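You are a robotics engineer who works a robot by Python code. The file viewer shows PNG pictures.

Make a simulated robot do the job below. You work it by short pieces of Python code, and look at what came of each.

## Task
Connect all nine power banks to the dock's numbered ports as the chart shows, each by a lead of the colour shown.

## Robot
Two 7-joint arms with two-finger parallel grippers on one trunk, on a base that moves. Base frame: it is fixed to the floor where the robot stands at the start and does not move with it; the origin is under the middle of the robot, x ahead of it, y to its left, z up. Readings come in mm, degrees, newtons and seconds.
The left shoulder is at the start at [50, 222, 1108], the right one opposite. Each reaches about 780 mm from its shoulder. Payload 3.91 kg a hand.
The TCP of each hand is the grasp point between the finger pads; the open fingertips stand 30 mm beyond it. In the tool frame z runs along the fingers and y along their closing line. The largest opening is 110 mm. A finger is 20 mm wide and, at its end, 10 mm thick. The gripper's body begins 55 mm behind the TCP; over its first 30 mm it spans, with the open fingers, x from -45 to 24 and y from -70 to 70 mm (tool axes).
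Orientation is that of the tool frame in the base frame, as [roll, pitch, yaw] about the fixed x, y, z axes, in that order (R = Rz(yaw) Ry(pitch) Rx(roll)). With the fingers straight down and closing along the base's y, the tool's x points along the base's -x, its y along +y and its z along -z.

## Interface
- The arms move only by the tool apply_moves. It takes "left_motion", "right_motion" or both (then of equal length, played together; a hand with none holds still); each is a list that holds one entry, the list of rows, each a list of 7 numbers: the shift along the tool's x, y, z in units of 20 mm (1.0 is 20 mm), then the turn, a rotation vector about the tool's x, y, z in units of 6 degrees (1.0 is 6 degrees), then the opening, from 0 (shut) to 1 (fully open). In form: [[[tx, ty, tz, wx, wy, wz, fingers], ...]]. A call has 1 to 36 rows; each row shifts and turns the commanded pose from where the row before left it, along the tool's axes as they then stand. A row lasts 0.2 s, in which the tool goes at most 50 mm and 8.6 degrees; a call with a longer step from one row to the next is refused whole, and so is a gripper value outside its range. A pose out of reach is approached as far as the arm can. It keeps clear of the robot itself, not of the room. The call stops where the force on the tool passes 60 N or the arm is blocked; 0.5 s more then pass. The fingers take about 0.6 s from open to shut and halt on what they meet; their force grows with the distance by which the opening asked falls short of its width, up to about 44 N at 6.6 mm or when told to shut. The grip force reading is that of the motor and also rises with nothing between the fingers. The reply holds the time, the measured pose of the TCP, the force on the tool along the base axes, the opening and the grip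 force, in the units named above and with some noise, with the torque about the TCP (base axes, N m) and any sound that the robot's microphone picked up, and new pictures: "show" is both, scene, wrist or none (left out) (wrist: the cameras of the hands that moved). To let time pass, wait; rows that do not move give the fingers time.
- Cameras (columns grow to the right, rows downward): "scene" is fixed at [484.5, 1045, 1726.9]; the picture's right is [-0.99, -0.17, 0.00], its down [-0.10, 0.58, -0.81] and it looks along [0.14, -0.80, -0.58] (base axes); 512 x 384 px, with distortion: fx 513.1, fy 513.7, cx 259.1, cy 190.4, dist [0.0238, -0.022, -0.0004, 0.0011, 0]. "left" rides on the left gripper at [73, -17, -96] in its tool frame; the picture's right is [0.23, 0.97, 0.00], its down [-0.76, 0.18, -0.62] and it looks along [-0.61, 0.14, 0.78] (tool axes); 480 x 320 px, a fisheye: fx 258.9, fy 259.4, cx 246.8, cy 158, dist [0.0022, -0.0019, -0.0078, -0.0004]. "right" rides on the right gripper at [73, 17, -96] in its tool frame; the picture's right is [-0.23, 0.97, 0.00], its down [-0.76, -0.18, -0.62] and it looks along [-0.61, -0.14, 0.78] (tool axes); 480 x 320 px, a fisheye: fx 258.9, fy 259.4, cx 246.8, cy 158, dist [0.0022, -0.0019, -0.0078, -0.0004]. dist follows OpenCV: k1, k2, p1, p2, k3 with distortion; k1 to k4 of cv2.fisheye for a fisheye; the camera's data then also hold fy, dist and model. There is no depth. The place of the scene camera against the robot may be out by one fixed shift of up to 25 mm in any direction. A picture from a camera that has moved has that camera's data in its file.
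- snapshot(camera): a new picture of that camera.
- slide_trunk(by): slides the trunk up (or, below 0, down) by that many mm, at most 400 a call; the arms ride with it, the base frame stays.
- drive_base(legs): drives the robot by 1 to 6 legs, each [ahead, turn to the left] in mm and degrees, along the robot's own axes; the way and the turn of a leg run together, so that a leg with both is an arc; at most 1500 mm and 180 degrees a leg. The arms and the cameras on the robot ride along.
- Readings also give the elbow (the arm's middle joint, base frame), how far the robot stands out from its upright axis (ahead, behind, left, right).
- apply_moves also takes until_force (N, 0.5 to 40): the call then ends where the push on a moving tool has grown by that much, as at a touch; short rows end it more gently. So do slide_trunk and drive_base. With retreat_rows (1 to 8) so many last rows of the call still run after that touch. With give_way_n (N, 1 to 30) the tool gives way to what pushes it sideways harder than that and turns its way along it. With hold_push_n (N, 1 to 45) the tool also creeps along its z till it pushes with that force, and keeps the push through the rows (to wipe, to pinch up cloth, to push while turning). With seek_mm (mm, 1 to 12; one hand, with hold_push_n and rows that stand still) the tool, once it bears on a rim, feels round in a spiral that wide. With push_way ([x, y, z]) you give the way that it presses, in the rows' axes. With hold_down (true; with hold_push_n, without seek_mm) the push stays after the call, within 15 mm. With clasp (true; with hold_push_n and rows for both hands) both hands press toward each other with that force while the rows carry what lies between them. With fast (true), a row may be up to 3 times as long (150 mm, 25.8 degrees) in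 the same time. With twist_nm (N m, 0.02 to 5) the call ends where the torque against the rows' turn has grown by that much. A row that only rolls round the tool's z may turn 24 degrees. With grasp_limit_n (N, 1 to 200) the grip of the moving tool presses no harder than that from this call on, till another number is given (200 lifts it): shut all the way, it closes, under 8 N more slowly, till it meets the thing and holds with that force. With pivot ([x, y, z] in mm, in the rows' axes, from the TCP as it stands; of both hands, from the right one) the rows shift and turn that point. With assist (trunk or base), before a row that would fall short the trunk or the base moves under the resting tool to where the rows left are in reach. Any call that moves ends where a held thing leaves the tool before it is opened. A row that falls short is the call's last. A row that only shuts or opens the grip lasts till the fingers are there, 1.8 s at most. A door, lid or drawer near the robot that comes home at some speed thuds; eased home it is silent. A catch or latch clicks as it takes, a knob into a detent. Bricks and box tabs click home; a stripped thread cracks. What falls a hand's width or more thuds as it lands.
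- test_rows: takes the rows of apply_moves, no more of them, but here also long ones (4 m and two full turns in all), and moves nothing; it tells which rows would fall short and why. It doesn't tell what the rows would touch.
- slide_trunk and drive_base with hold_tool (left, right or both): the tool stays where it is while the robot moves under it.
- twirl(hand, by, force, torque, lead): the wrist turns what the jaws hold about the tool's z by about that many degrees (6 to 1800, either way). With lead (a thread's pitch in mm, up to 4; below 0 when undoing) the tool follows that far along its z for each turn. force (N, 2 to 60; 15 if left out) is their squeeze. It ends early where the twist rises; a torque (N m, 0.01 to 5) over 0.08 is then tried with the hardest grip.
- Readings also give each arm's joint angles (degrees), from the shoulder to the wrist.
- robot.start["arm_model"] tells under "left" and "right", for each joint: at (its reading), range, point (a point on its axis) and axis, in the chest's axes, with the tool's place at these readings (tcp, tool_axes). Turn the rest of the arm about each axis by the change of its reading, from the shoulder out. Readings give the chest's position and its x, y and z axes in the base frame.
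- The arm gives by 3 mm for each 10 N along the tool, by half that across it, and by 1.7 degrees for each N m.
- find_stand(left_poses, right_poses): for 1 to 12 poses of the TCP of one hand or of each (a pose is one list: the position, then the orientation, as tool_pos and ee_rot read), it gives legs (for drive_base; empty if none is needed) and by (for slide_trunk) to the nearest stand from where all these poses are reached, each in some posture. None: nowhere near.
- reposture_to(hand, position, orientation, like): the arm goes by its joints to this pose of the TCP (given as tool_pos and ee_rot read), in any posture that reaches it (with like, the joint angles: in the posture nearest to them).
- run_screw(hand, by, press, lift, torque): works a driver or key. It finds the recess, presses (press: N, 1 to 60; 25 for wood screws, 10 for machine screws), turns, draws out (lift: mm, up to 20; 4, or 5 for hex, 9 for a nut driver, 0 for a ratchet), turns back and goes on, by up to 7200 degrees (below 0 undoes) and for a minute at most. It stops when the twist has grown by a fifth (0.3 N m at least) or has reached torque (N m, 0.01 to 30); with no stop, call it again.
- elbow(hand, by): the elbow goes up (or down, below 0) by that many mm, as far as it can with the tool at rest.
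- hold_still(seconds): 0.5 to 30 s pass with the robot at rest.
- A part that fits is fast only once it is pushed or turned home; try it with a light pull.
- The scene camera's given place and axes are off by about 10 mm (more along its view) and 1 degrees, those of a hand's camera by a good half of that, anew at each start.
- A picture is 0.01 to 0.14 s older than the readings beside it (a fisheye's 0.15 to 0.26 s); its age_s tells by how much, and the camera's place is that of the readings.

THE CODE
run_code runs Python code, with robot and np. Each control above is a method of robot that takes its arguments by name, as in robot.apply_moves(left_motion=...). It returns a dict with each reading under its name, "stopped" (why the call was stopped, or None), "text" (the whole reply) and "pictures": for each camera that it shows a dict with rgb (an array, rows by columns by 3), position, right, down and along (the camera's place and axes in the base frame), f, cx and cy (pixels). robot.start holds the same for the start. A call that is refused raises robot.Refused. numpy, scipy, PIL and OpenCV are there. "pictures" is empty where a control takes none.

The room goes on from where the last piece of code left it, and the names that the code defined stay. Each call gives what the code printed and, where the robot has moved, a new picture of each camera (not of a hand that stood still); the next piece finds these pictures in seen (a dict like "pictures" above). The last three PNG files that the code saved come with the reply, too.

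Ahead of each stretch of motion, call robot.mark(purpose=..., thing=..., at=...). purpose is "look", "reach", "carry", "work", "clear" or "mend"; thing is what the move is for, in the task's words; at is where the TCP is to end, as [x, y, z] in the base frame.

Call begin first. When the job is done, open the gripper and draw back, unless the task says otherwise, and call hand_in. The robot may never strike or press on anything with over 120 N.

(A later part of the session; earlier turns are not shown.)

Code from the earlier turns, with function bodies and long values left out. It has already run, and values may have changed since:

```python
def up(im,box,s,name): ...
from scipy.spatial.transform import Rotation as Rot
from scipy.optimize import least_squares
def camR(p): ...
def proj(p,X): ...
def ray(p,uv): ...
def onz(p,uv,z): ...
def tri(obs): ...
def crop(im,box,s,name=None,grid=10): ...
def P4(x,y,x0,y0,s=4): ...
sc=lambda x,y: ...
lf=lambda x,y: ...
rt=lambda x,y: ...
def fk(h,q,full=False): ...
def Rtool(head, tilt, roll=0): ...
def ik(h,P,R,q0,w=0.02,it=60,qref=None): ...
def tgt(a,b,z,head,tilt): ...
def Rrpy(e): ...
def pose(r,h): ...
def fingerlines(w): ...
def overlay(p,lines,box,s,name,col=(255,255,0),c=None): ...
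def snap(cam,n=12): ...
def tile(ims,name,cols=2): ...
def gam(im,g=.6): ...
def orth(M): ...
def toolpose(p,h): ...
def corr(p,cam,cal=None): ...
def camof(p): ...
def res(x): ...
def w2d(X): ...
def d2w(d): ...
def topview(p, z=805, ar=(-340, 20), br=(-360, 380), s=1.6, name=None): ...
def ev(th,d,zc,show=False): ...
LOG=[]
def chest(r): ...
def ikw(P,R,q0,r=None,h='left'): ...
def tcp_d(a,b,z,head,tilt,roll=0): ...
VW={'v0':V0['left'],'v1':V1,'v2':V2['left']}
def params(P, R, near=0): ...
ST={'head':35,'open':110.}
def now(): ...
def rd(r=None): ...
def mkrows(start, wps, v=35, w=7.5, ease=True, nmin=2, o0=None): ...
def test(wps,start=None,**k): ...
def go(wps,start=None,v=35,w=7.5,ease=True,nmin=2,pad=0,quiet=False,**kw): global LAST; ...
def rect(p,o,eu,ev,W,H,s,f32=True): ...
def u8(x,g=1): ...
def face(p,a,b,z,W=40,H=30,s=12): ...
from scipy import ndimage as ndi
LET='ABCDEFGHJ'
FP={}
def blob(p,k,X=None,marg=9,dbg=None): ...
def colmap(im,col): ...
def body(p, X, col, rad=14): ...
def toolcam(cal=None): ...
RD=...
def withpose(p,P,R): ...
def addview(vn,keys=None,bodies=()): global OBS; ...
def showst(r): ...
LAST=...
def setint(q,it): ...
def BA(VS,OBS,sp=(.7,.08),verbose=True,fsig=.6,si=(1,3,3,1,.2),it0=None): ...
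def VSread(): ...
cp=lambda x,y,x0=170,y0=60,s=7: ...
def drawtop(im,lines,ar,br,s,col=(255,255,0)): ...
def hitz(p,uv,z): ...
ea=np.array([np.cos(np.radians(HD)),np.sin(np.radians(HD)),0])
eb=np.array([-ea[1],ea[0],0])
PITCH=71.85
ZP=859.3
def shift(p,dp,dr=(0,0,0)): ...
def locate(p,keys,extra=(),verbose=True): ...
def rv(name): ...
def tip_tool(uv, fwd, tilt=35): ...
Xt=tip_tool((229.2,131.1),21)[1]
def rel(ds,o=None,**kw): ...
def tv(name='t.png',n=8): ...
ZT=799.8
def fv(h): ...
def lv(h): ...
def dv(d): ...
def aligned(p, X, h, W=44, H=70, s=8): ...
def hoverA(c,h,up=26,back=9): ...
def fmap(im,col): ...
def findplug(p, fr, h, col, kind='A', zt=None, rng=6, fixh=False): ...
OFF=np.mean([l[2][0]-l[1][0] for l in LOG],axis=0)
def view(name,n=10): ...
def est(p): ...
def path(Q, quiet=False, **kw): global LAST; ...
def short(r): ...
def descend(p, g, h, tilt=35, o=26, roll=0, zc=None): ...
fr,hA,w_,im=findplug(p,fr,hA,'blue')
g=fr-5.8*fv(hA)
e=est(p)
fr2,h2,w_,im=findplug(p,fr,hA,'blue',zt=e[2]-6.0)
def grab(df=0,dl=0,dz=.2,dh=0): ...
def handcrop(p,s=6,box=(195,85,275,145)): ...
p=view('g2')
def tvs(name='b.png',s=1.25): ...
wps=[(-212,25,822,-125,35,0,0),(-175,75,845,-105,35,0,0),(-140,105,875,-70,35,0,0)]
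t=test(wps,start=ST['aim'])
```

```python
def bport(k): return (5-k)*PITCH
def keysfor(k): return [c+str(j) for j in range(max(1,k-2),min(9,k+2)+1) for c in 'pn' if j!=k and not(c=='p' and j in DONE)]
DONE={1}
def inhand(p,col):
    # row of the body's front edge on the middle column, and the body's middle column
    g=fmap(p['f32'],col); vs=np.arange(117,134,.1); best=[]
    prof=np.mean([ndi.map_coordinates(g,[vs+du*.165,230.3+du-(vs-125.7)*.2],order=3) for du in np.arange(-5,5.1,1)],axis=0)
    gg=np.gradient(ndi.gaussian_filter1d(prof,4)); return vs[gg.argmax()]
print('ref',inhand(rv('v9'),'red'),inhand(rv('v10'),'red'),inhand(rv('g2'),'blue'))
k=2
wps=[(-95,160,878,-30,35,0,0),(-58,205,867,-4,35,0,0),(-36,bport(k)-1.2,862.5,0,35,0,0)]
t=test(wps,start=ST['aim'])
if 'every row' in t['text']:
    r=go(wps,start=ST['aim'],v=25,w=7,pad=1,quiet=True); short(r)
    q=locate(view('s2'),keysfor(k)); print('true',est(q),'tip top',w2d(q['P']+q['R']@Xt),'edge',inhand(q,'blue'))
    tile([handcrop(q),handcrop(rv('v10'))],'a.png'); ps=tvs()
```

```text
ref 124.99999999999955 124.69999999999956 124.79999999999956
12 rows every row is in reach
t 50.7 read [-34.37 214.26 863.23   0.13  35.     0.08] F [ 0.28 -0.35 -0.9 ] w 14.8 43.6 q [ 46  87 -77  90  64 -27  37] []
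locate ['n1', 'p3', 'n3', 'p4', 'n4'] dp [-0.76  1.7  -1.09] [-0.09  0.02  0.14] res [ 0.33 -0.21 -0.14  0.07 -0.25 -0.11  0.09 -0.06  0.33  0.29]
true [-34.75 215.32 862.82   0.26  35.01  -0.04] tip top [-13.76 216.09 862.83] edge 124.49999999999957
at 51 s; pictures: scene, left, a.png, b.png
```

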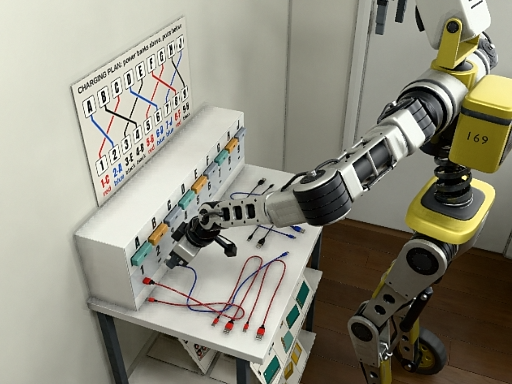

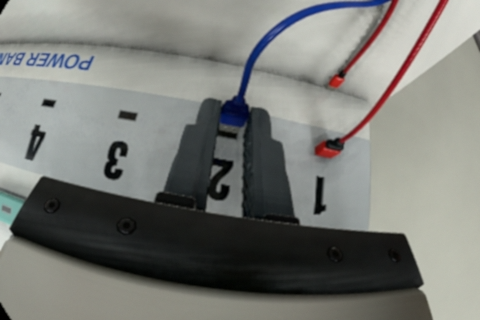

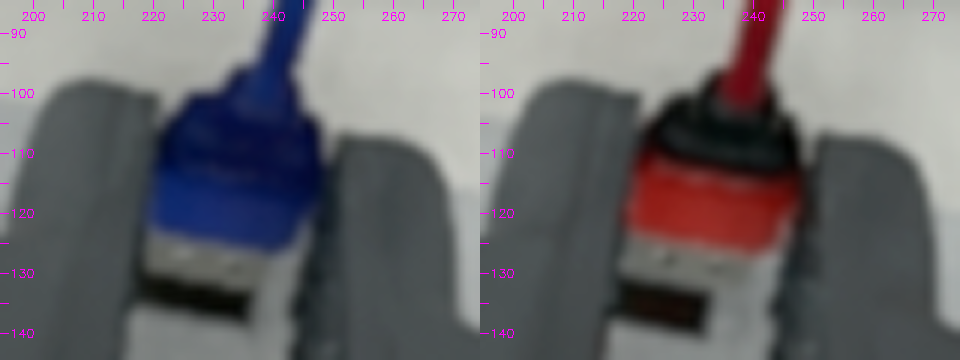

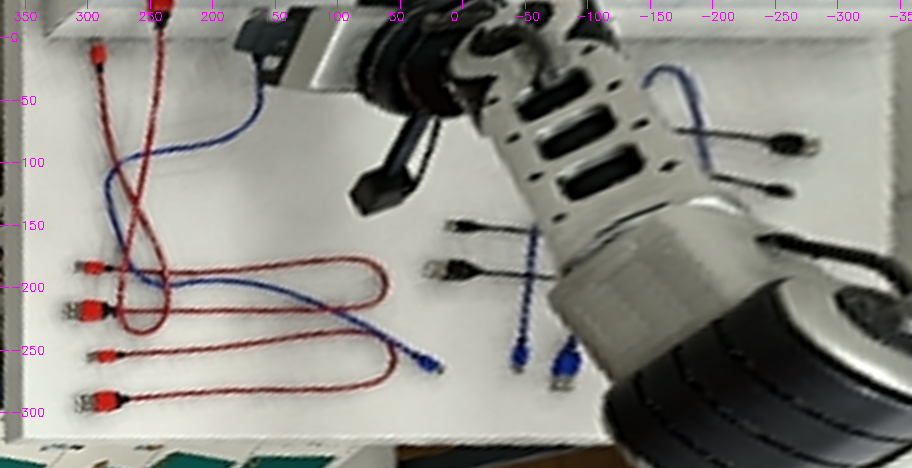

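```python
def Fd(r): F=np.array(r['left_force']); return np.array([F@ea,F@eb,F[2]])
def line(a,b,step): 
    n=max(1,int(np.ceil(np.linalg.norm((b-a)[:3])/step))); return [a+(b-a)*i/n for i in range(1,n+1)]
def approachA(q,k,Xt,dz=0):
    e=est(q); tp=w2d(q['P']+q['R']@Xt); a0=ST['aim'].copy()
    c=np.array([0,bport(k)+.2-tp[1],861.4+dz-tp[2],-e[3],0,-e[5]*.5]); print('corr',c)
    m=a0+c; m[0]=a0[0]+(-tp[0]-6); n=m.copy(); n[0]+=3.5; z=m.copy(); z[0]=a0[0]-tp[0]+12
    Q=line(a0,m,3.5)+line(m,n,2)+line(n,z,1.4)
    r=path([(*x,0) for x in Q],until_force=6.)
    q2=locate(view('i'),keysfor(k),verbose=False); tp2=w2d(q2['P']+q2['R']@Xt); print('tip',tp2)
    if r['stopped']: ST['aim'][0]=a0[0]+tp2[0]-tp[0]
    return q2,tp2
def homeA(k,tp,Xt,depth=12.3,over=4.,pull=3.4):
    a0=ST['aim'].copy(); z=a0.copy(); z[0]+=depth-tp[0]+over
    r=path([(*x,0) for x in line(a0,z,1.2)],until_force=22.); snapd='snap' in r['text']
    if r['stopped'] or not snapd: return False,r
    a0=ST['aim'].copy(); z=a0.copy(); z[0]-=over+pull
    r=path([(*x,0) for x in line(a0,z,2.5)+[z]])
    q2=locate(view('j'),keysfor(k),verbose=False); tp2=w2d(q2['P']+q2['R']@Xt); print('after pull tip',tp2)
    ST['pull']=pull
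    return tp2[0]>depth-1.8,r
robot.mark(purpose='work',thing='push the blue lead into port 2',at=tcp_d(-9,215.5,862,0,35)[0].round().tolist())
q2,tp=approachA(q,k,Xt)
if tp[0]>4:
    ok,r=homeA(k,tp,Xt); print(ok)
tile([handcrop(q2),handcrop(snap('left',6))],'a.png')
```

```text
corr [ 0.   -0.34 -1.43 -0.26  0.    0.02]
t 54.4 read [-13.27 213.65 862.81  -0.37  34.6    0.08] F [-0.85  0.13  0.3 ] w 14.8 44.2 q [ 47  84 -76  84  69 -29  30] ['stopped in row 16 (left hand): the force on the tool changed by as much as was asked; the ']
tip [  6.76 216.4  860.98]
t 56.4 read [ -8.87 213.93 861.68  -0.46  34.5    0.25] F [-9.39 -0.58  3.4 ] w 14.8 44.1 q [ 47  82 -76  83  70 -29  28] ['heard: snap']
t 57.2 read [ -8.84 213.96 861.52  -0.46  35.3    0.24] F [ 3.67  0.07 -1.4 ] w 14.8 43.8 q [ 47  83 -76  84  68 -28  30] []
after pull tip [ 11.62 216.39 861.02]
True
at 57 s; pictures: scene, left, a.png
```

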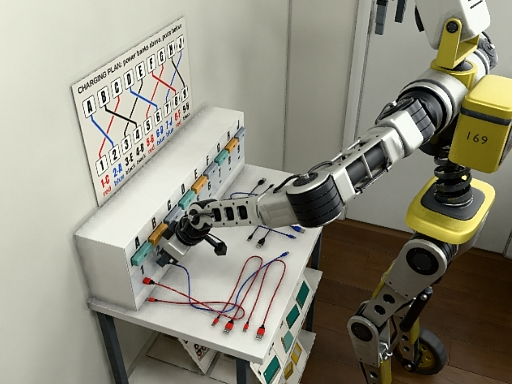

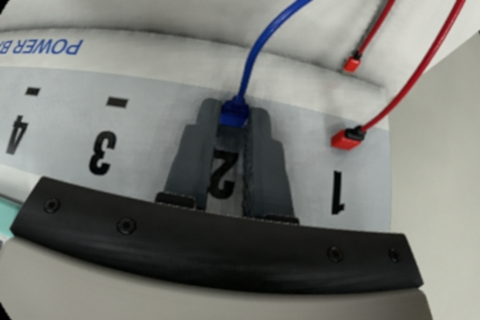

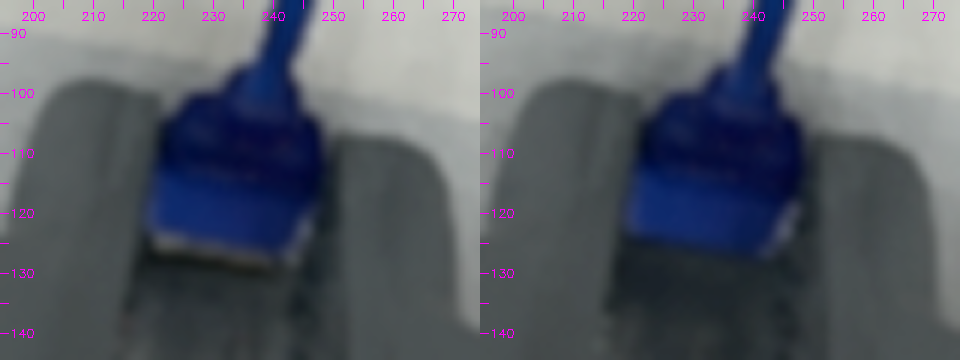

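```python
DONE.add(2)
def leave(wps,thing0,thing1,tilt=35,o=28,**kw):
    a0=ST['aim'].copy(); a0[0]+=ST.get('pull',0)*.7; s,c=np.sin(np.radians(tilt)),np.cos(np.radians(tilt))
    w0=(a0[0]-38*s-2,a0[1],a0[2]+38*c,a0[3],tilt,0,o)
    t=test([w0]+wps,start=a0)
    if 'every row' not in t['text']: return None
    robot.mark(purpose='clear',thing=thing0,at=tcp_d(*w0[:6])[0].round().tolist())
    path([(*a0,o*.7),(*a0,o)],quiet=True)
    robot.mark(purpose='reach',thing=thing1,at=tcp_d(*wps[-1][:6])[0].round().tolist())
    r=go([w0]+wps,start=ST['aim'],pad=1,quiet=True,**kw); short(r); return r
c=np.array([-187.5,5.,0]); hv=hoverA(c,88)
r=leave([(-120,120,905,35,35,0,30),(-178,10,865,78,35,0,30),hv],'blue lead in port 2','black lead, large plug')
if r:
    p=view('h3'); fr,hA,w_,im=findplug(p,c+7*fv(88),88,'black'); print(fr,hA,w_)
    tile([im,handcrop(p,5,(190,55,280,130))],'a.png')
```

```text
15 rows every row is in reach
t 61.5 read [-187.68   -4.6   829.46   87.91   35.1    -0.08] F [ 0.4  -0.43 -0.3 ] w 29.6 0.0 q [  46   44  -74  103   44 -115  159] []
[-187.66   11.7   807.4 ] 84.25149595364672 14.7
at 61 s; pictures: scene, left, a.png
```

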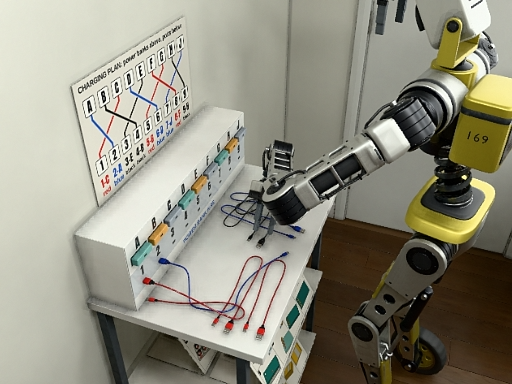

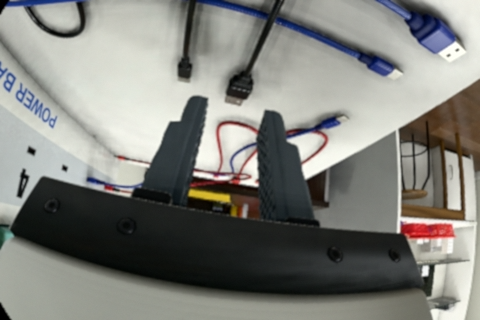

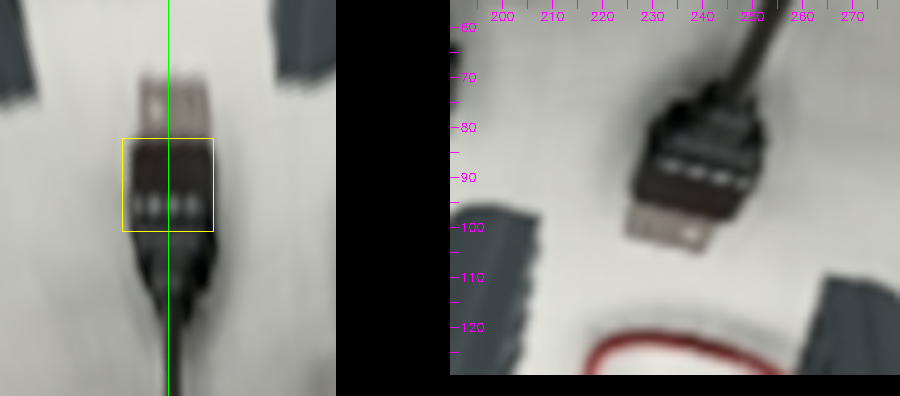

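```python
def pickA(p,fr,hA,col,nm,o=26):
    g=fr-6.3*fv(hA); r=descend(p,g,hA-.7,o=o)
    p=view('t'+nm); e=est(p); fr2,h2,w_,im=findplug(p,fr,hA,col,zt=e[2]-6.0,rng=4)
    df=(fr2-e[:3])@fv(e[3]);dl=(fr2-e[:3])@lv(e[3]); ed=inhand(p,col)
    print('est',e,'front ahead',df,'left',dl,'dh',h2-e[3],'edge',ed,'->',(ed-dl*.35-124.0)/.63)
    return p,df,dl,h2-e[3],im,e
p,df,dl,dh,im,e=pickA(p,fr-.7*lv(hA),hA,'black','3')
if e[2]<807.6 and abs(df-6)<3 and abs(dl)<3:
    r=grab(np.clip(df-6.,-2.5,1.5),dl-.4,.25); g=view('g3'); print('edge',inhand(g,'black'))
    tile([im,handcrop(p),handcrop(g)],'a.png',3)
else: tile([im,handcrop(p)],'a.png')
```

```text
t 64.2 read [-186.42    4.64  805.59   83.47   35.2     0.  ] F [-0.34  0.13 -0.2 ] w 26.5 0.3 q [  45   45  -78  103   41 -110  156] ['stopped in row 11 (left hand): the force on the tool changed by as much as was asked; the ']
est [-186.75    4.04  805.48   83.46   35.2    -0.01] front ahead 9.064778864911354 left 2.0926497325712488 dh 0.2035254156654247 edge 126.29999999999947 -> 2.4882104660310094
at 64 s; pictures: scene, left, a.png
```

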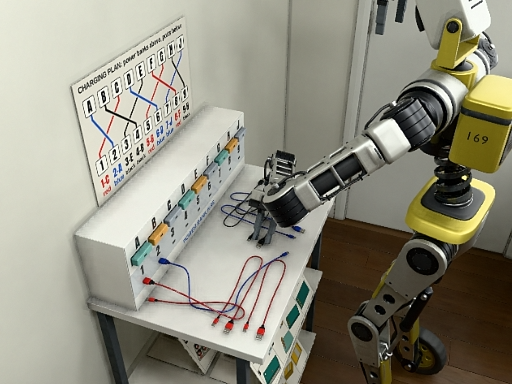

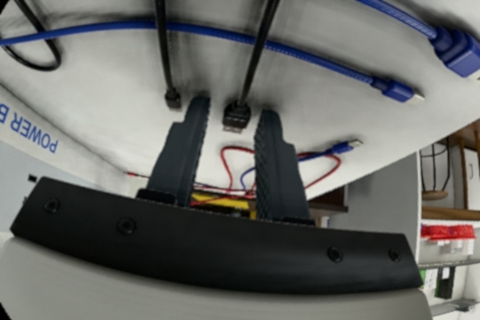

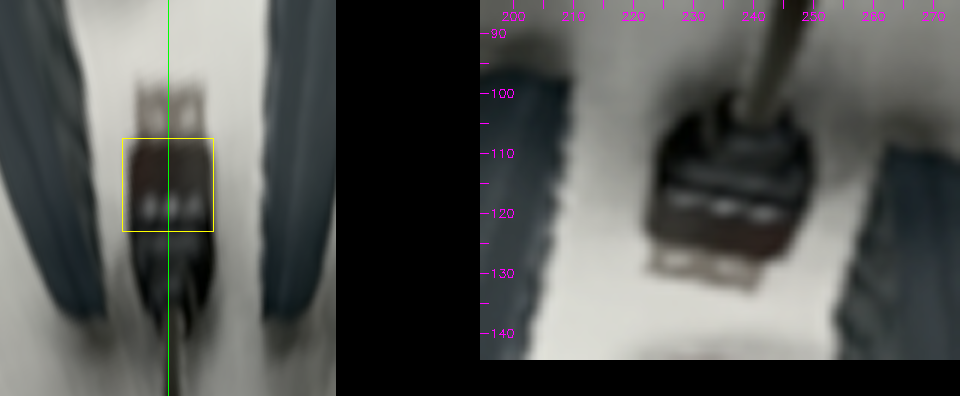

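```python
r=grab(1.,1.6,.25); g=view('g3'); print('edge',inhand(g,'black'))
tile([handcrop(g),handcrop(rv('v9'))],'a.png')
```

```text
t 65.1 read [-190.03    6.22  806.19   83.47   35.2     0.  ] F [-0.16  0.27  1.2 ] w 15.0 44.3 q [  45   46  -78  103   41 -110  156] []
edge 126.39999999999947
at 65 s; pictures: scene, left, a.png
```

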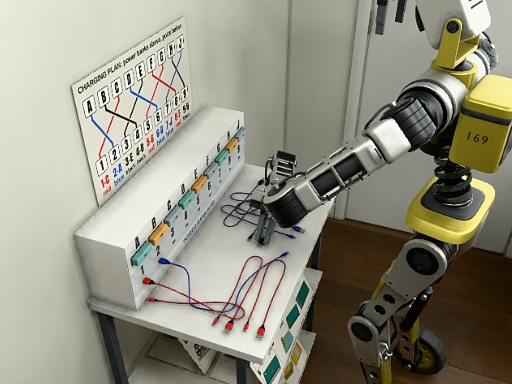

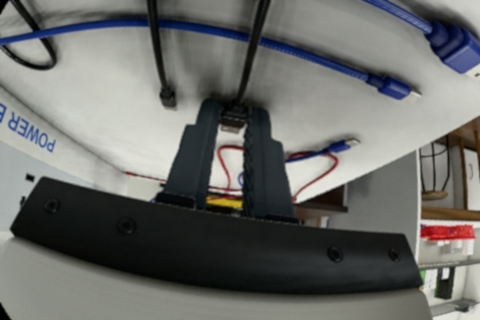

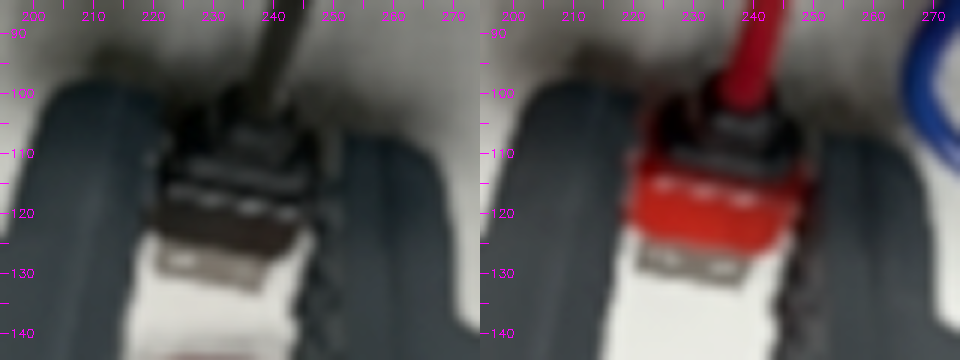

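```python
def carryA(k,wps,col,Xk,tilt=35,v=28):
    wps=wps+[(-58,bport(k)-3,866,0,tilt,0,0),(-37,bport(k)-1.2,861.8,0,tilt,0,0)]
    t=test(wps,start=ST['aim'],v=v,w=7)
    if 'every row' not in t['text']: return None
    robot.mark(purpose='carry',thing='%s lead, large plug to port %d'%(col,k),at=tcp_d(-9,bport(k),862,0,35)[0].round().tolist())
    r=go(wps,start=ST['aim'],v=v,w=7,pad=1,quiet=True); short(r)
    q=locate(view('s%d'%k),keysfor(k)); print('true',est(q),'tip top',w2d(q['P']+q['R']@Xk),'edge',inhand(q,col))
    tile([handcrop(q),handcrop(rv('v10'))],'a.png'); tvs(); return q
k=3; Xk=tip_tool((229.1,131.8),22)[1]
q=carryA(k,[(-186,20,822,82,35,0,0),(-150,90,858,50,36,0,0),(-95,132,868,14,37,0,0)],'black',Xk,37)
```

```text
16 rows every row is in reach
t 68.8 read [-36.78 141.95 863.24   0.03  37.     0.08] F [-0.03 -0.82  0.3 ] w 14.9 43.8 q [ 48  84 -79 100  42 -34  60] []
locate ['n1', 'n2', 'p4', 'n4', 'p5', 'n5'] dp [-0.18  1.66 -0.58] [-0.12  0.03  0.05] res [ 0.36 -0.36 -0.47  0.25 -0.06 -0.06  0.43 -0.01  0.13 -0.08 -0.47  0.69]
true [-35.63 143.33 861.86   0.08  37.02  -0.01] tip top [-13.65 144.1  862.73] edge 126.09999999999948
at 69 s; pictures: scene, left, a.png, b.png
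```

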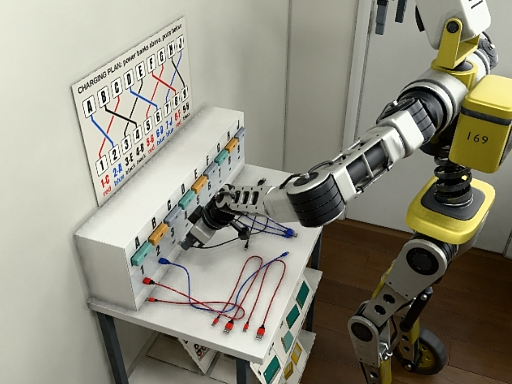

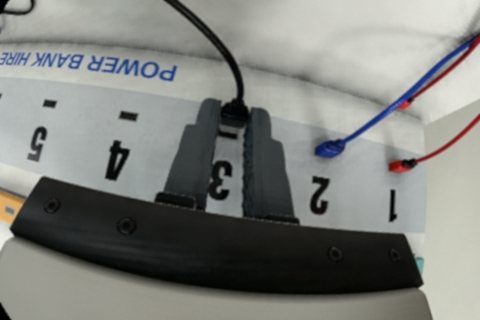

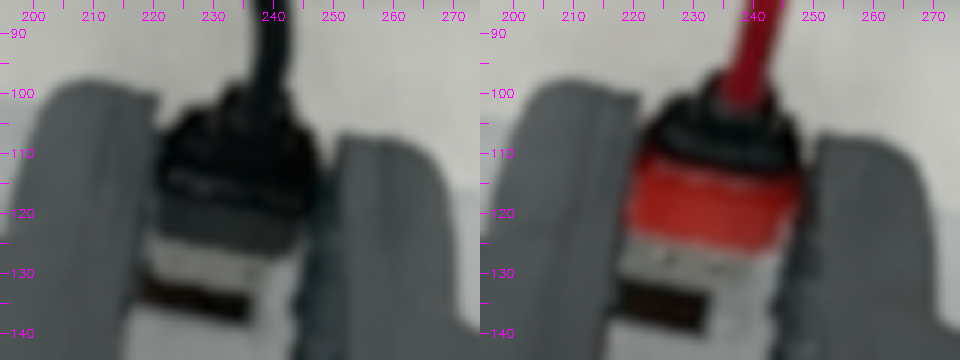

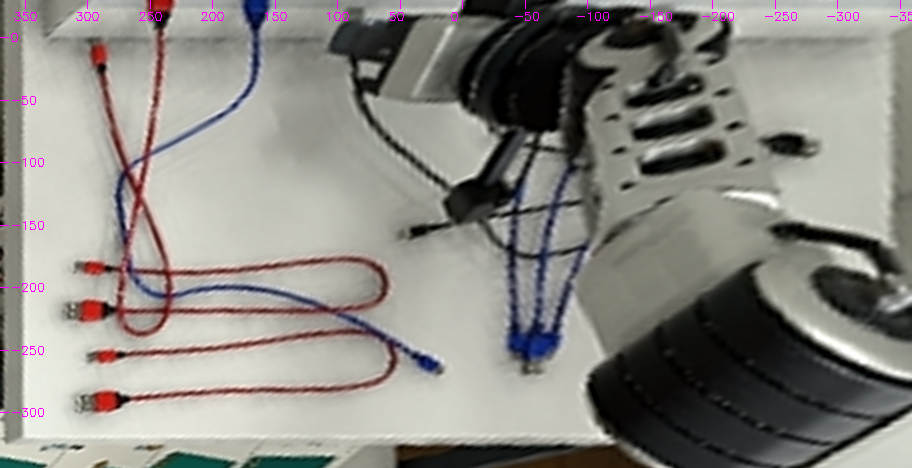

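```python
DV={}
def adddock(name,keys):
    q=locate(rv(name),keys,verbose=False); DV[name]=(rv(name),[(k,m[0]) for k in keys for m in [blob(q,k)] if m is not None])
def refine():
    global PITCH
    vs=list(DV); ks=sorted({k for v in vs for k,_ in DV[v][1] if k[0]!='p'}); 
    X0=np.array([FP[k] for k in ks])
    def pt(k,x): 
        if k[0]=='p': return np.array([0,(5-int(k[1]))*x[0],ZP])
        return x[4+3*ks.index(k):7+3*ks.index(k)]
    n=4+3*len(ks)
    def res(x):
        r=[[(x[0]-71.9)/.3],x[1:4]/.15]
        for i,k in enumerate(ks): r.append((x[4+3*i:7+3*i]-X0[i])/([.15,3,3] if k[0] in'nl' else [1.,1.5,1.]))
        for i,v in enumerate(vs):
            p,ob=DV[v]; d=x[n+6*i:n+6*i+6]; q=shift(p,d[:3],d[3:]+x[1:4])
            r.append(((proj(q,d2w([pt(k,x) for k,_ in ob]))-[u for _,u in ob])/.2).ravel()); r.append(d/[1.5,1.5,1.5,.08,.08,.08])
        return np.concatenate(r)
    s=least_squares(res,np.r_[PITCH,0,0,0,X0.ravel(),np.zeros(6*len(vs))],loss='soft_l1',f_scale=1.5); x=s.x
    print('refine cost',round(s.cost,1),'n',len(s.fun),'pitch',x[0].round(3),'rot',x[1:4])
    PITCH=x[0]
    for k in ks: FP[k]=pt(k,x).copy()
    for j in range(1,10): FP['p%d'%j]=pt('p%d'%j,x)
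    print({k:(FP[k]-[0,bport(int(k[1]) if k[0]=='n' else LET.index(k[1])+1),0]).round(1).tolist() for k in ks})
adddock('v3',['p1','p2','p3','n1','n2','n3','cA','cB','cC','cD','lA','lB','lD'])
adddock('v4',['p2','p3','n2','n3','cC','cA'])
for v in('v10','v11'): adddock(v,['p2','p3','n2','n3'])
adddock('s2',['n1','p3','n3','p4','n4']); adddock('s3',['n1','n2','p4','n4','p5','n5'])
refine()
q=locate(rv('s3'),keysfor(3)); print(w2d(q['P']+q['R']@Xk))
robot.mark(purpose='work',thing='push the black lead into port 3',at=tcp_d(-9,bport(3),862,0,35)[0].round().tolist())
q2,tp=approachA(q,k,Xk)
if tp[0]>4:
    ok,r=homeA(k,tp,Xk,depth=12.); print(ok)
```

```text
refine cost 6.8 n 152 pitch 71.787 rot [-0.01  0.02  0.11]
{'cA': [-16.2, 0.1, 943.9], 'cB': [-16.5, -0.4, 944.2], 'cC': [-16.5, -0.1, 944.3], 'cD': [-16.5, 0.1, 944.4], 'lA': [-0.0, 0.6, 975.1], 'lB': [-0.0, 0.5, 976.0], 'lD': [-0.0, 0.6, 976.2], 'n1': [0.3, -0.7, 892.3], 'n2': [0.3, -0.0, 891.6], 'n3': [0.3, -0.4, 891.6], 'n4': [0.3, -0.4, 891.6], 'n5': [0.3, 0.4, 891.0]}
locate ['n1', 'n2', 'p4', 'n4', 'p5', 'n5'] dp [ 0.22  1.34 -0.67] [-0.04  0.01  0.06] res [ 0.09 -0.05 -0.01  0.03 -0.02 -0.   -0.01 -0.16  0.    0.07  0.05 -0.  ]
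[-13.25 143.83 862.65]
corr [ 0.   -0.05 -1.25 -0.09  0.   -0.04]
t 71.6 read [-21.56 144.15 859.72   0.13  36.6    0.08] F [-2.23 -0.58  0.  ] w 14.9 44.2 q [ 49  81 -78  96  46 -35  56] ['stopped in row 11 (left hand): the force on the tool changed by as much as was asked; the ']
tip [  0.93 145.51 860.87]
at 72 s; pictures: scene, left
```

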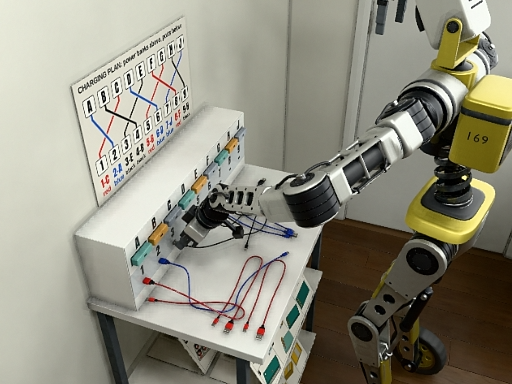

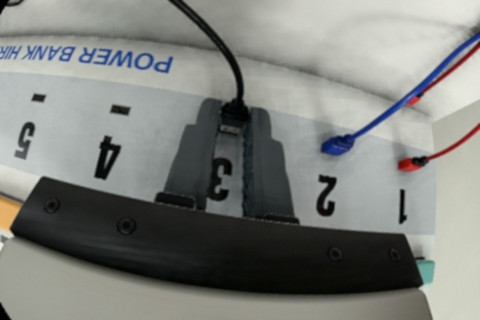

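```python
robot.mark(purpose='mend',thing='black lead at port 3',at=tcp_d(-9,bport(3),862,0,35)[0].round().tolist())
a=ST['aim'].copy(); a[0]-=1.2; b=a.copy(); b[1]-=1.8; b[2]+=.4
r=path([(*a,0),(*b,0),(*b,0)])
q=locate(view('i'),keysfor(k)); tp=w2d(q['P']+q['R']@Xk); print(tp)
def pushin(k,tp,Xt,port,depth,step=1.4,F=6.,keys=None,gain=1.):
    a0=ST['aim'].copy(); c=np.array([0,port[0]-tp[1],port[1]-tp[2],0,0,0])*gain; print('corr',c[1:3])
    m=a0+c; m[0]+=max(0,-tp[0]-1.5)*.6; z=m.copy(); z[0]=a0[0]-tp[0]+depth
    r=path([(*x,0) for x in line(a0,m,1.5)+line(m,z,step)],until_force=F)
    q2=locate(view('i'),keys or keysfor(k),verbose=False); tp2=w2d(q2['P']+q2['R']@Xt); print('tip',tp2)
    if r['stopped']: ST['aim'][0]=a0[0]+tp2[0]-tp[0]
    return q2,tp2
robot.mark(purpose='work',thing='push the black lead into port 3',at=tcp_d(-9,bport(3),862,0,35)[0].round().tolist())
q2,tp=pushin(k,tp,Xk,(bport(k)+.2,861.3),12)
if tp[0]>4:
    ok,r=homeA(k,tp,Xk,depth=12.6); print(ok)
tile([handcrop(q),handcrop(q2)],'a.png')
```

```text
t 72.3 read [-22.07 143.58 860.64   0.11  37.     0.32] F [-0.2  -0.04 -0.5 ] w 14.9 44.1 q [ 49  81 -78  96  45 -35  57] []
locate ['n1', 'n2', 'p4', 'n4', 'p5', 'n5'] dp [ 0.98  0.87 -0.26] [-0.01 -0.01  0.08] res [ 0.06 -0.01  0.05  0.03 -0.04  0.02 -0.08 -0.25  0.08  0.02  0.    0.15]
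[  0.5  144.15 861.36]
corr [-0.38 -0.06]
t 74.6 read [-15.37 141.47 862.04   0.21  37.     0.32] F [-1.37  1.14  0.4 ] w 14.7 43.8 q [ 49  80 -78  95  46 -35  56] ['stopped in row 9 (left hand): the force on the tool changed by as much as was asked; the c']
tip [  6.5  143.59 861.33]
t 76.7 read [-10.87 142.38 860.62  -0.07  36.6    0.08] F [-10.04   1.53   3.1 ] w 14.7 44.1 q [ 50  79 -78  93  48 -35  53] ['heard: snap']
t 77.6 read [-10.71 142.31 860.5   -0.13  37.2    0.  ] F [ 5.21  1.93 -2.7 ] w 14.7 44.3 q [ 49  80 -78  94  47 -34  54] []
after pull tip [ 12.26 143.72 861.39]
True
at 78 s; pictures: scene, left, a.png
```

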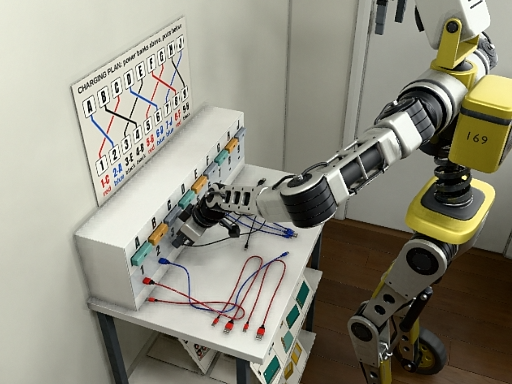

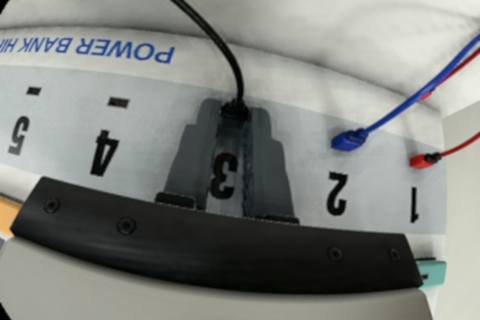

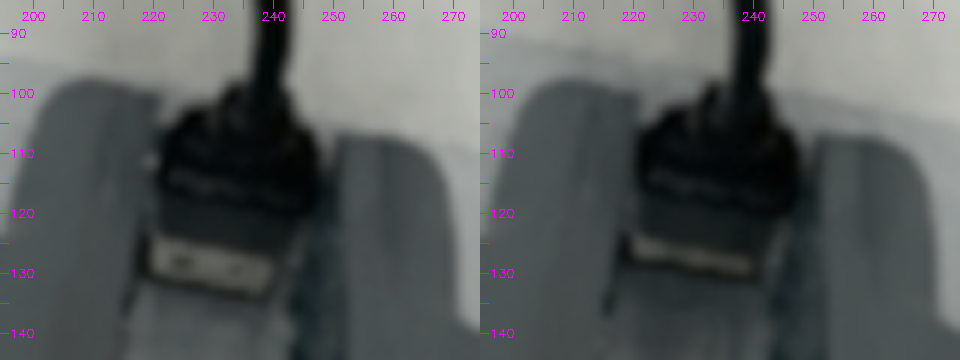

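```python
DONE.add(3)
def tvr(name='c.png',s=1.6,ar=(-330,10),br=(-350,120)):
    p=corr(snap('right',10),'right'); im=topview(p,803,ar,br,s,name=name); return p
pr=tvr('a.png',2.2)
```

```text
at 78 s; pictures: a.png
```

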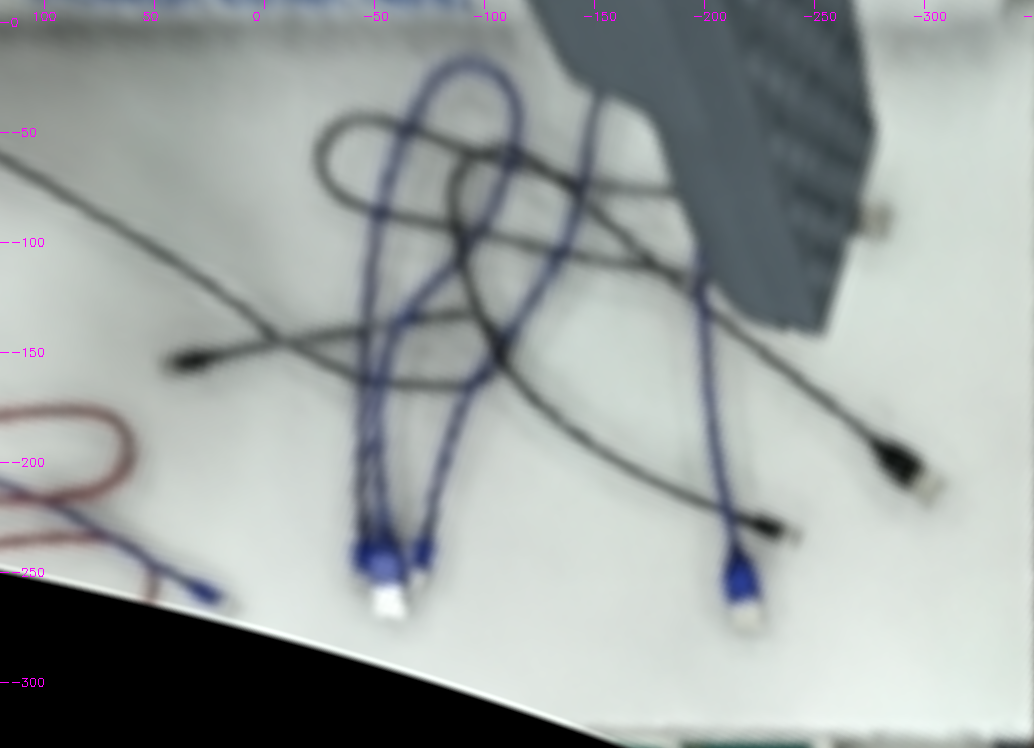

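```python
r=leave([(-100,70,915,-35,35,0,30),(-120,-30,905,-80,30,0,30)],'black lead in port 3','black lead, large plug',tilt=37)
p=view('w1',16)
topview(p,804,(-270,-10),(-320,-20),3.6,'a.png');
```

```text
14 rows every row is in reach
t 81.8 read [-117.67  -28.59  904.52  -80.08   30.     -0.09] F [ 0.12 -0.08  0.9 ] w 29.8 0.0 q [ 51  77 -68 103 101 -54 -48] []
at 82 s; pictures: scene, left, a.png
```

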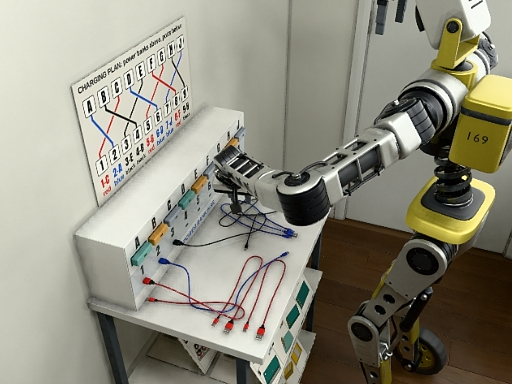

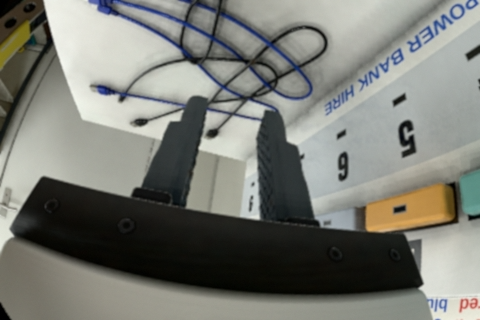

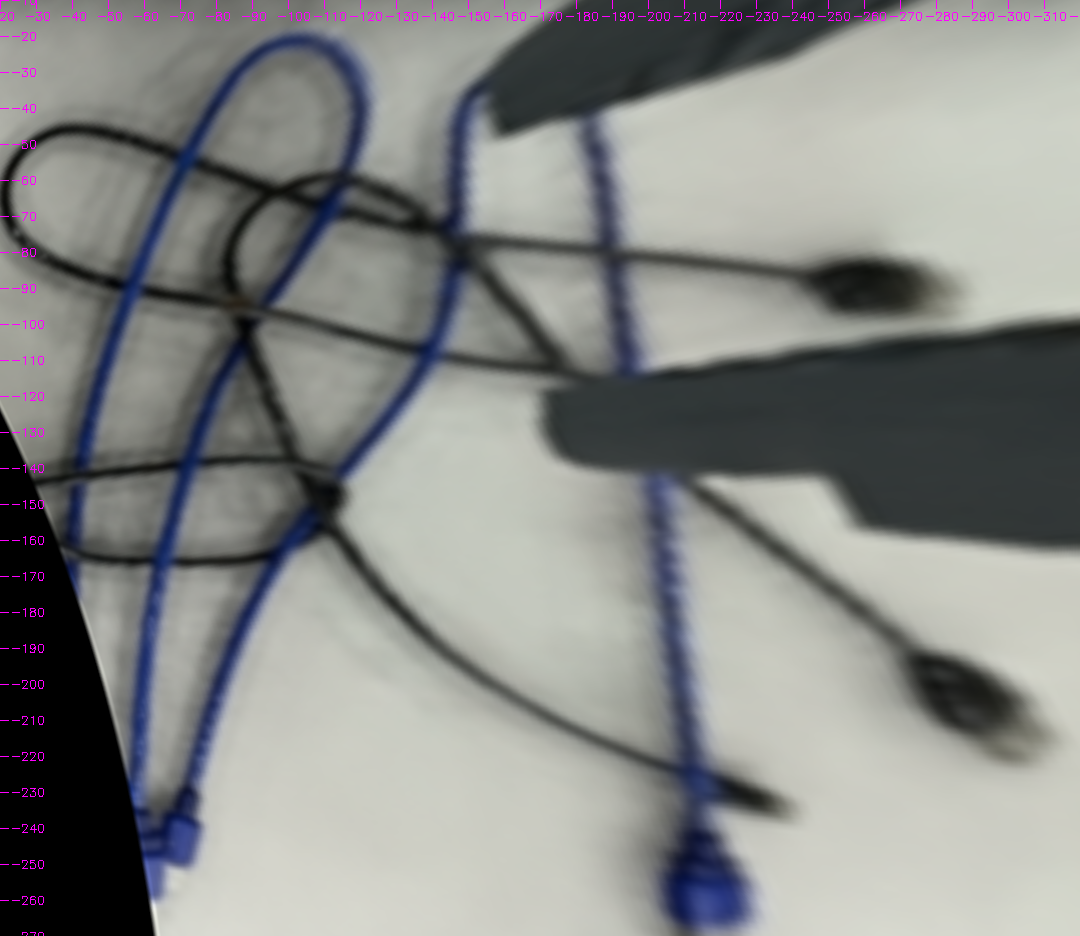

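```python
tc=toolcam()
for uv in[(403,234),(421,287),(43,177),(10,229),(0,262),(432,319)]:
    r_=ray(tc,uv)[0]; X=tc['position']+r_*(24-tc['position'][0])/r_[0]; print(uv,X)
c=np.array([-89.5,-261.,0]); hv=list(hoverA(c,-96)); hv[5]=2.
wps=[(-100,-170,880,-93,35,1,30),hv]
t=test(wps,start=ST['aim'])
if 'every row' in t['text']:
    robot.mark(purpose='reach',thing='black lead, large plug',at=tcp_d(*hv[:6])[0].round().tolist())
    r=go(wps,start=ST['aim'],pad=1,quiet=True,v=30); short(r)
    p=view('h9'); fr,hA,w_,im=findplug(p,c+7*fv(-96),-96,'black'); print(fr,hA,w_)
    tile([im,handcrop(p,5,(190,55,280,130))],'a.png')
```

```text
(403, 234) [ 24.    52.83 -56.69]
(421, 287) [ 24.    52.07 -75.52]
(43, 177) [ 24.   -52.5  -56.74]
(10, 229) [ 24.   -52.81 -74.53]
(0, 262) [ 24.   -51.04 -83.29]
(432, 319) [ 24.    52.67 -85.86]
9 rows every row is in reach
t 84.2 read [ -88.62 -250.17  831.37  -96.06   35.12    1.8 ] F [ 0.03 -0.61 -0.5 ] w 29.8 0.1 q [ 56  37 -75  77  92 -52 -54] []
[ -89.71 -271.6   807.4 ] -98.56690364269015 14.45
at 84 s; pictures: scene, left, a.png
```

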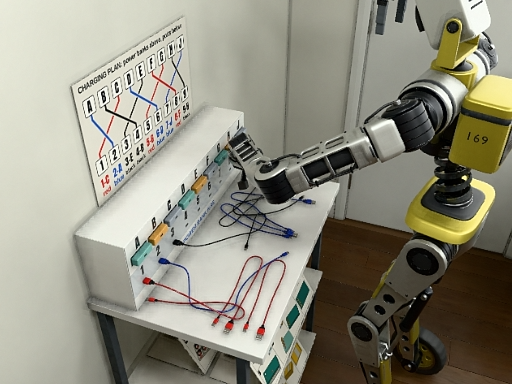

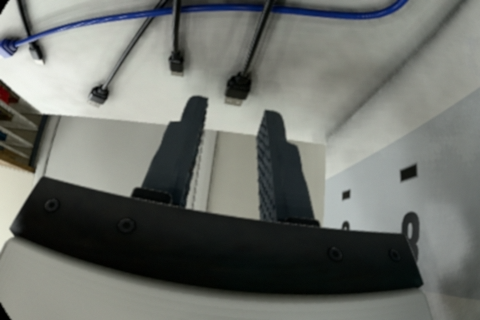

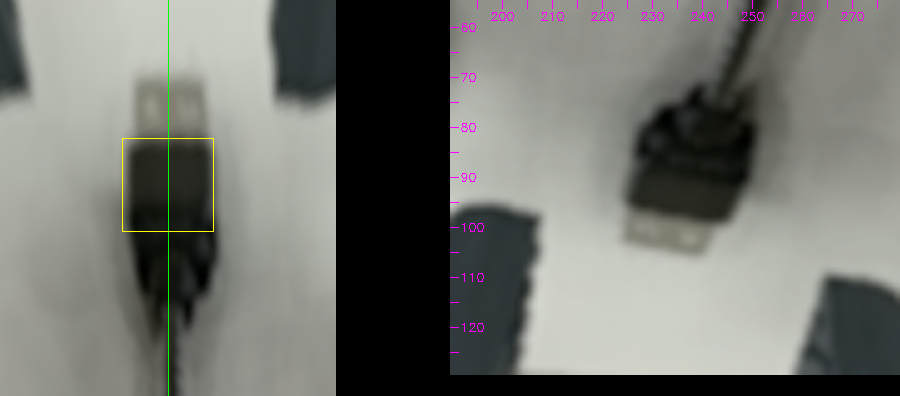

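```python
WANT={'black':7.8,'red':6.0,'blue':6.2}
def pickA(p,fr,hA,col,nm,o=26,roll=0,dh0=-.7,auto=True):
    g=fr-WANT[col]*fv(hA); r=descend(p,g,hA+dh0,o=o,roll=roll)
    p=view('t'+nm); e=est(p); fr2,h2,w_,im=findplug(p,fr,hA,col,zt=e[2]-6.0-abs(roll)*.3,rng=4)
    df=(fr2-e[:3])@fv(e[3]);dl=(fr2-e[:3])@lv(e[3])
    print('est',e,'front ahead',df,'left',dl,'dh',h2-e[3])
    if auto and r['stopped'] and e[2]<807.6+abs(roll)*.3 and abs(df-WANT[col])<3.5 and abs(dl)<3.5:
        r=grab(np.clip(df-WANT[col],-3,2),dl-.5,.25-abs(roll)*.15); g=view('g'+nm); print('edge',inhand(g,col))
        tile([handcrop(p),handcrop(g),handcrop(rv('v9'))],'a.png',3); return g
    tile([im,handcrop(p)],'a.png'); return None
g=pickA(p,fr,hA,'black','9',roll=1.8,dh0=.5)
```

```text
t 86.7 read [ -86.78 -262.3   805.41  -97.93   34.92    1.72] F [-0.18  0.37  0.8 ] w 26.8 0.1 q [ 55  32 -75  70  93 -52 -60] ['stopped in row 9 (left hand): the force on the tool changed by as much as was asked; the c']
est [ -87.16 -263.25  806.05  -97.93   35.01    1.74] front ahead 7.683772061774742 left -0.9659587875342426 dh 0.3462029904923867
t 87.7 read [ -88.62 -262.8   804.41  -97.93   34.92    1.72] F [-0.69 -1.07 -0.3 ] w 14.8 44.6 q [ 54  32 -75  70  93 -52 -59] []
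edge 125.19999999999953
at 88 s; pictures: scene, left, a.png
```

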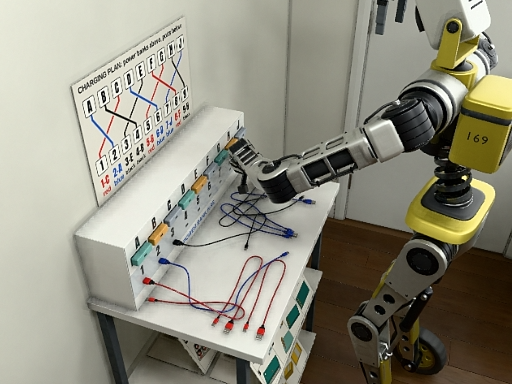

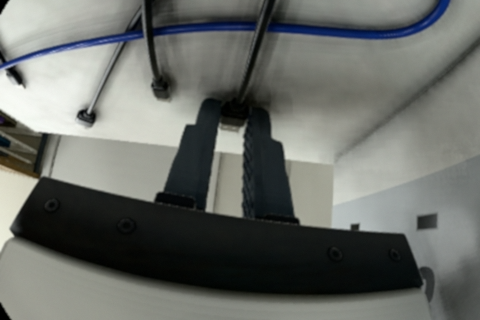

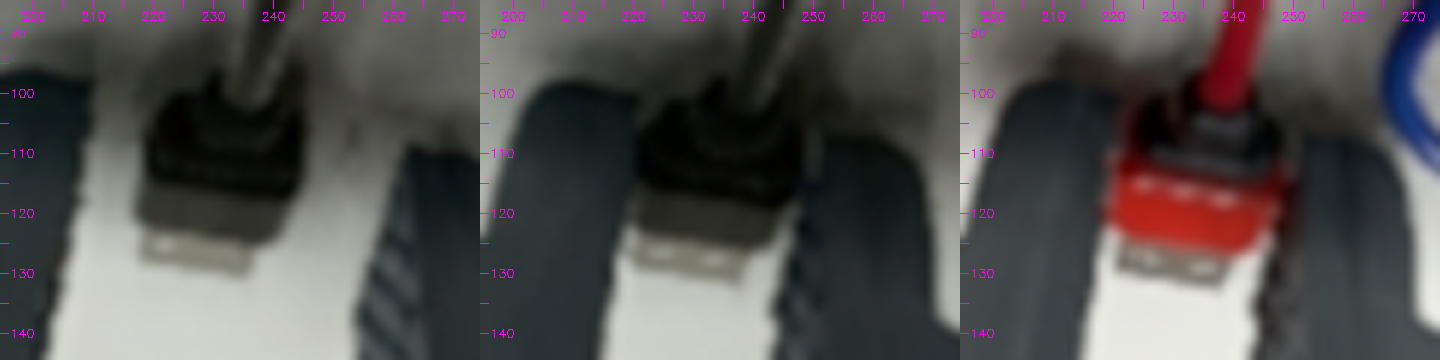

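```python
def carryA(k,wps,col,Xk,tilt=35,v=28):
    wps=wps+[(-56,bport(k)-1.6,863.5,0,tilt,0,0),(-42,bport(k)-1.6,861.8,0,tilt,0,0),(-29,bport(k)-1.6,861.6,0,tilt,0,0)]
    t=test(wps,start=ST['aim'],v=v,w=7)
    if 'every row' not in t['text']: return None
    robot.mark(purpose='carry',thing='%s lead, large plug to port %d'%(col,k),at=tcp_d(-9,bport(k),862,0,35)[0].round().tolist())
    r=go(wps,start=ST['aim'],v=v,w=7,pad=1,quiet=True); short(r)
    view('s%d'%k); adddock('s%d'%k,keysfor(k)); refine()
    q=locate(rv('s%d'%k),keysfor(k)); print('true',est(q),'tip top',w2d(q['P']+q['R']@Xk),'edge',inhand(q,col))
    tile([handcrop(q),handcrop(rv('v11'))],'a.png'); return q
k=9; Xk=tip_tool((228.9,130.5),20.6)[1]
adddock('h9',['p8','p9']); adddock('w1',['p5','p6','n5','n6','cE'])
q=carryA(k,[(-94,-266,826,-93,35,1,0),(-100,-285,858,-48,35,0,0),(-78,-289,866,-8,35,0,0)],'black',Xk)
```

```text
17 rows every row is in reach
t 91.6 read [ -26.58 -287.54  863.43   -0.09   35.     -0.08] F [0.25 0.26 0.2 ] w 14.8 43.3 q [ 53  14 -68  77  20 -81  73] []
refine cost 14.3 n 204 pitch 71.872 rot [-0.02  0.02  0.12]
{'cA': [-16.2, 0.2, 943.9], 'cB': [-16.5, -0.4, 944.2], 'cC': [-16.5, -0.1, 944.4], 'cD': [-16.5, 0.2, 944.4], 'cE': [-16.4, 0.7, 943.7], 'lA': [-0.0, 0.6, 975.1], 'lB': [-0.0, 0.5, 976.1], 'lD': [0.0, 0.7, 976.3], 'n1': [0.3, -0.7, 892.2], 'n2': [0.3, -0.0, 891.7], 'n3': [0.3, -0.4, 891.6], 'n4': [0.3, -0.4, 891.7], 'n5': [0.4, 0.4, 891.3], 'n6': [0.3, 1.0, 890.9], 'n7': [0.3, 0.6, 894.1], 'n8': [0.3, 0.4, 892.1]}
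locate ['p7', 'n7', 'p8', 'n8'] dp [-0.28  1.96 -0.45] [-0.01  0.    0.01] res [-0.02 -0.01  0.03 -0.05  0.02  0.02 -0.02  0.  ]
true [ -26.11 -286.44  862.32   -0.09   34.92   -0.11] tip top [  -5.5  -286.08  862.09] edge 124.69999999999956
at 92 s; pictures: scene, left, a.png
```

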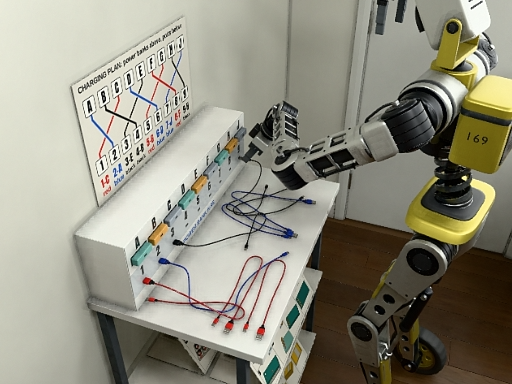

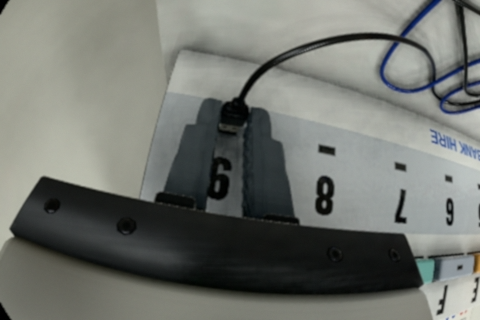

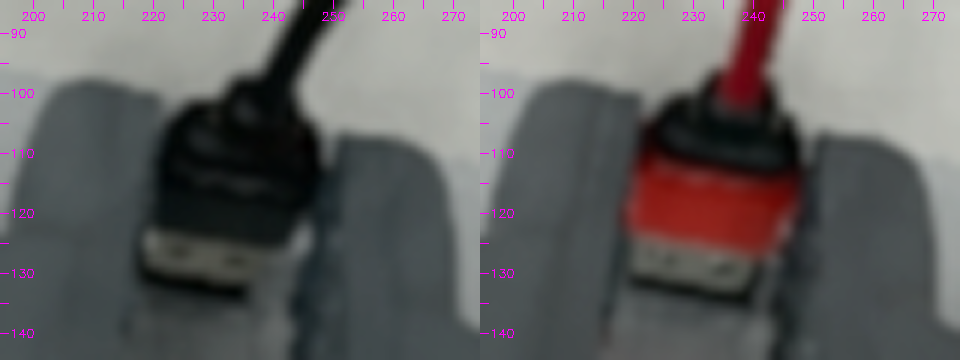

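```python
def insertA(k,q,Xk,col):
    robot.mark(purpose='work',thing='push the %s lead into port %d'%(col,k),at=tcp_d(-9,bport(k),862,0,35)[0].round().tolist())
    tp=w2d(q['P']+q['R']@Xk)
    q2,tp=pushin(k,tp,Xk,(bport(k)+.2,861.4),12)
    if tp[0]>4:
        ok,r=homeA(k,tp,Xk,depth=12.3); print('seated',ok)
        if ok: DONE.add(k)
        return ok,tp
    tile([handcrop(q2)],'a.png',1); return False,tp
ok,tp=insertA(9,q,Xk,'black')
if ok: pr=tvr('a.png',2.)
```

```text
corr [-1.2  -0.69]
t 94.1 read [ -17.61 -288.5   861.7     0.07   34.9    -0.  ] F [ 2.07 -0.58  0.  ] w 14.8 44.2 q [ 54  13 -68  75  20 -80  72] ['stopped in row 10 (left hand): the force on the tool changed by as much as was asked; the ']
tip [   4.15 -287.21  862.03]
t 96.7 read [ -11.73 -290.12  863.09    0.03   34.2     0.08] F [-10.84   2.39   2.5 ] w 14.8 43.8 q [ 54  12 -67  72  21 -79  71] ['heard: snap']
t 97.5 read [ -11.33 -289.58  861.02   -0.4    35.3    -0.24] F [ 3.59 -1.48  1.6 ] w 14.8 44.4 q [ 54  13 -67  74  20 -79  72] []
after pull tip [   8.98 -287.98  862.41]
seated False
at 98 s; pictures: scene, left
```

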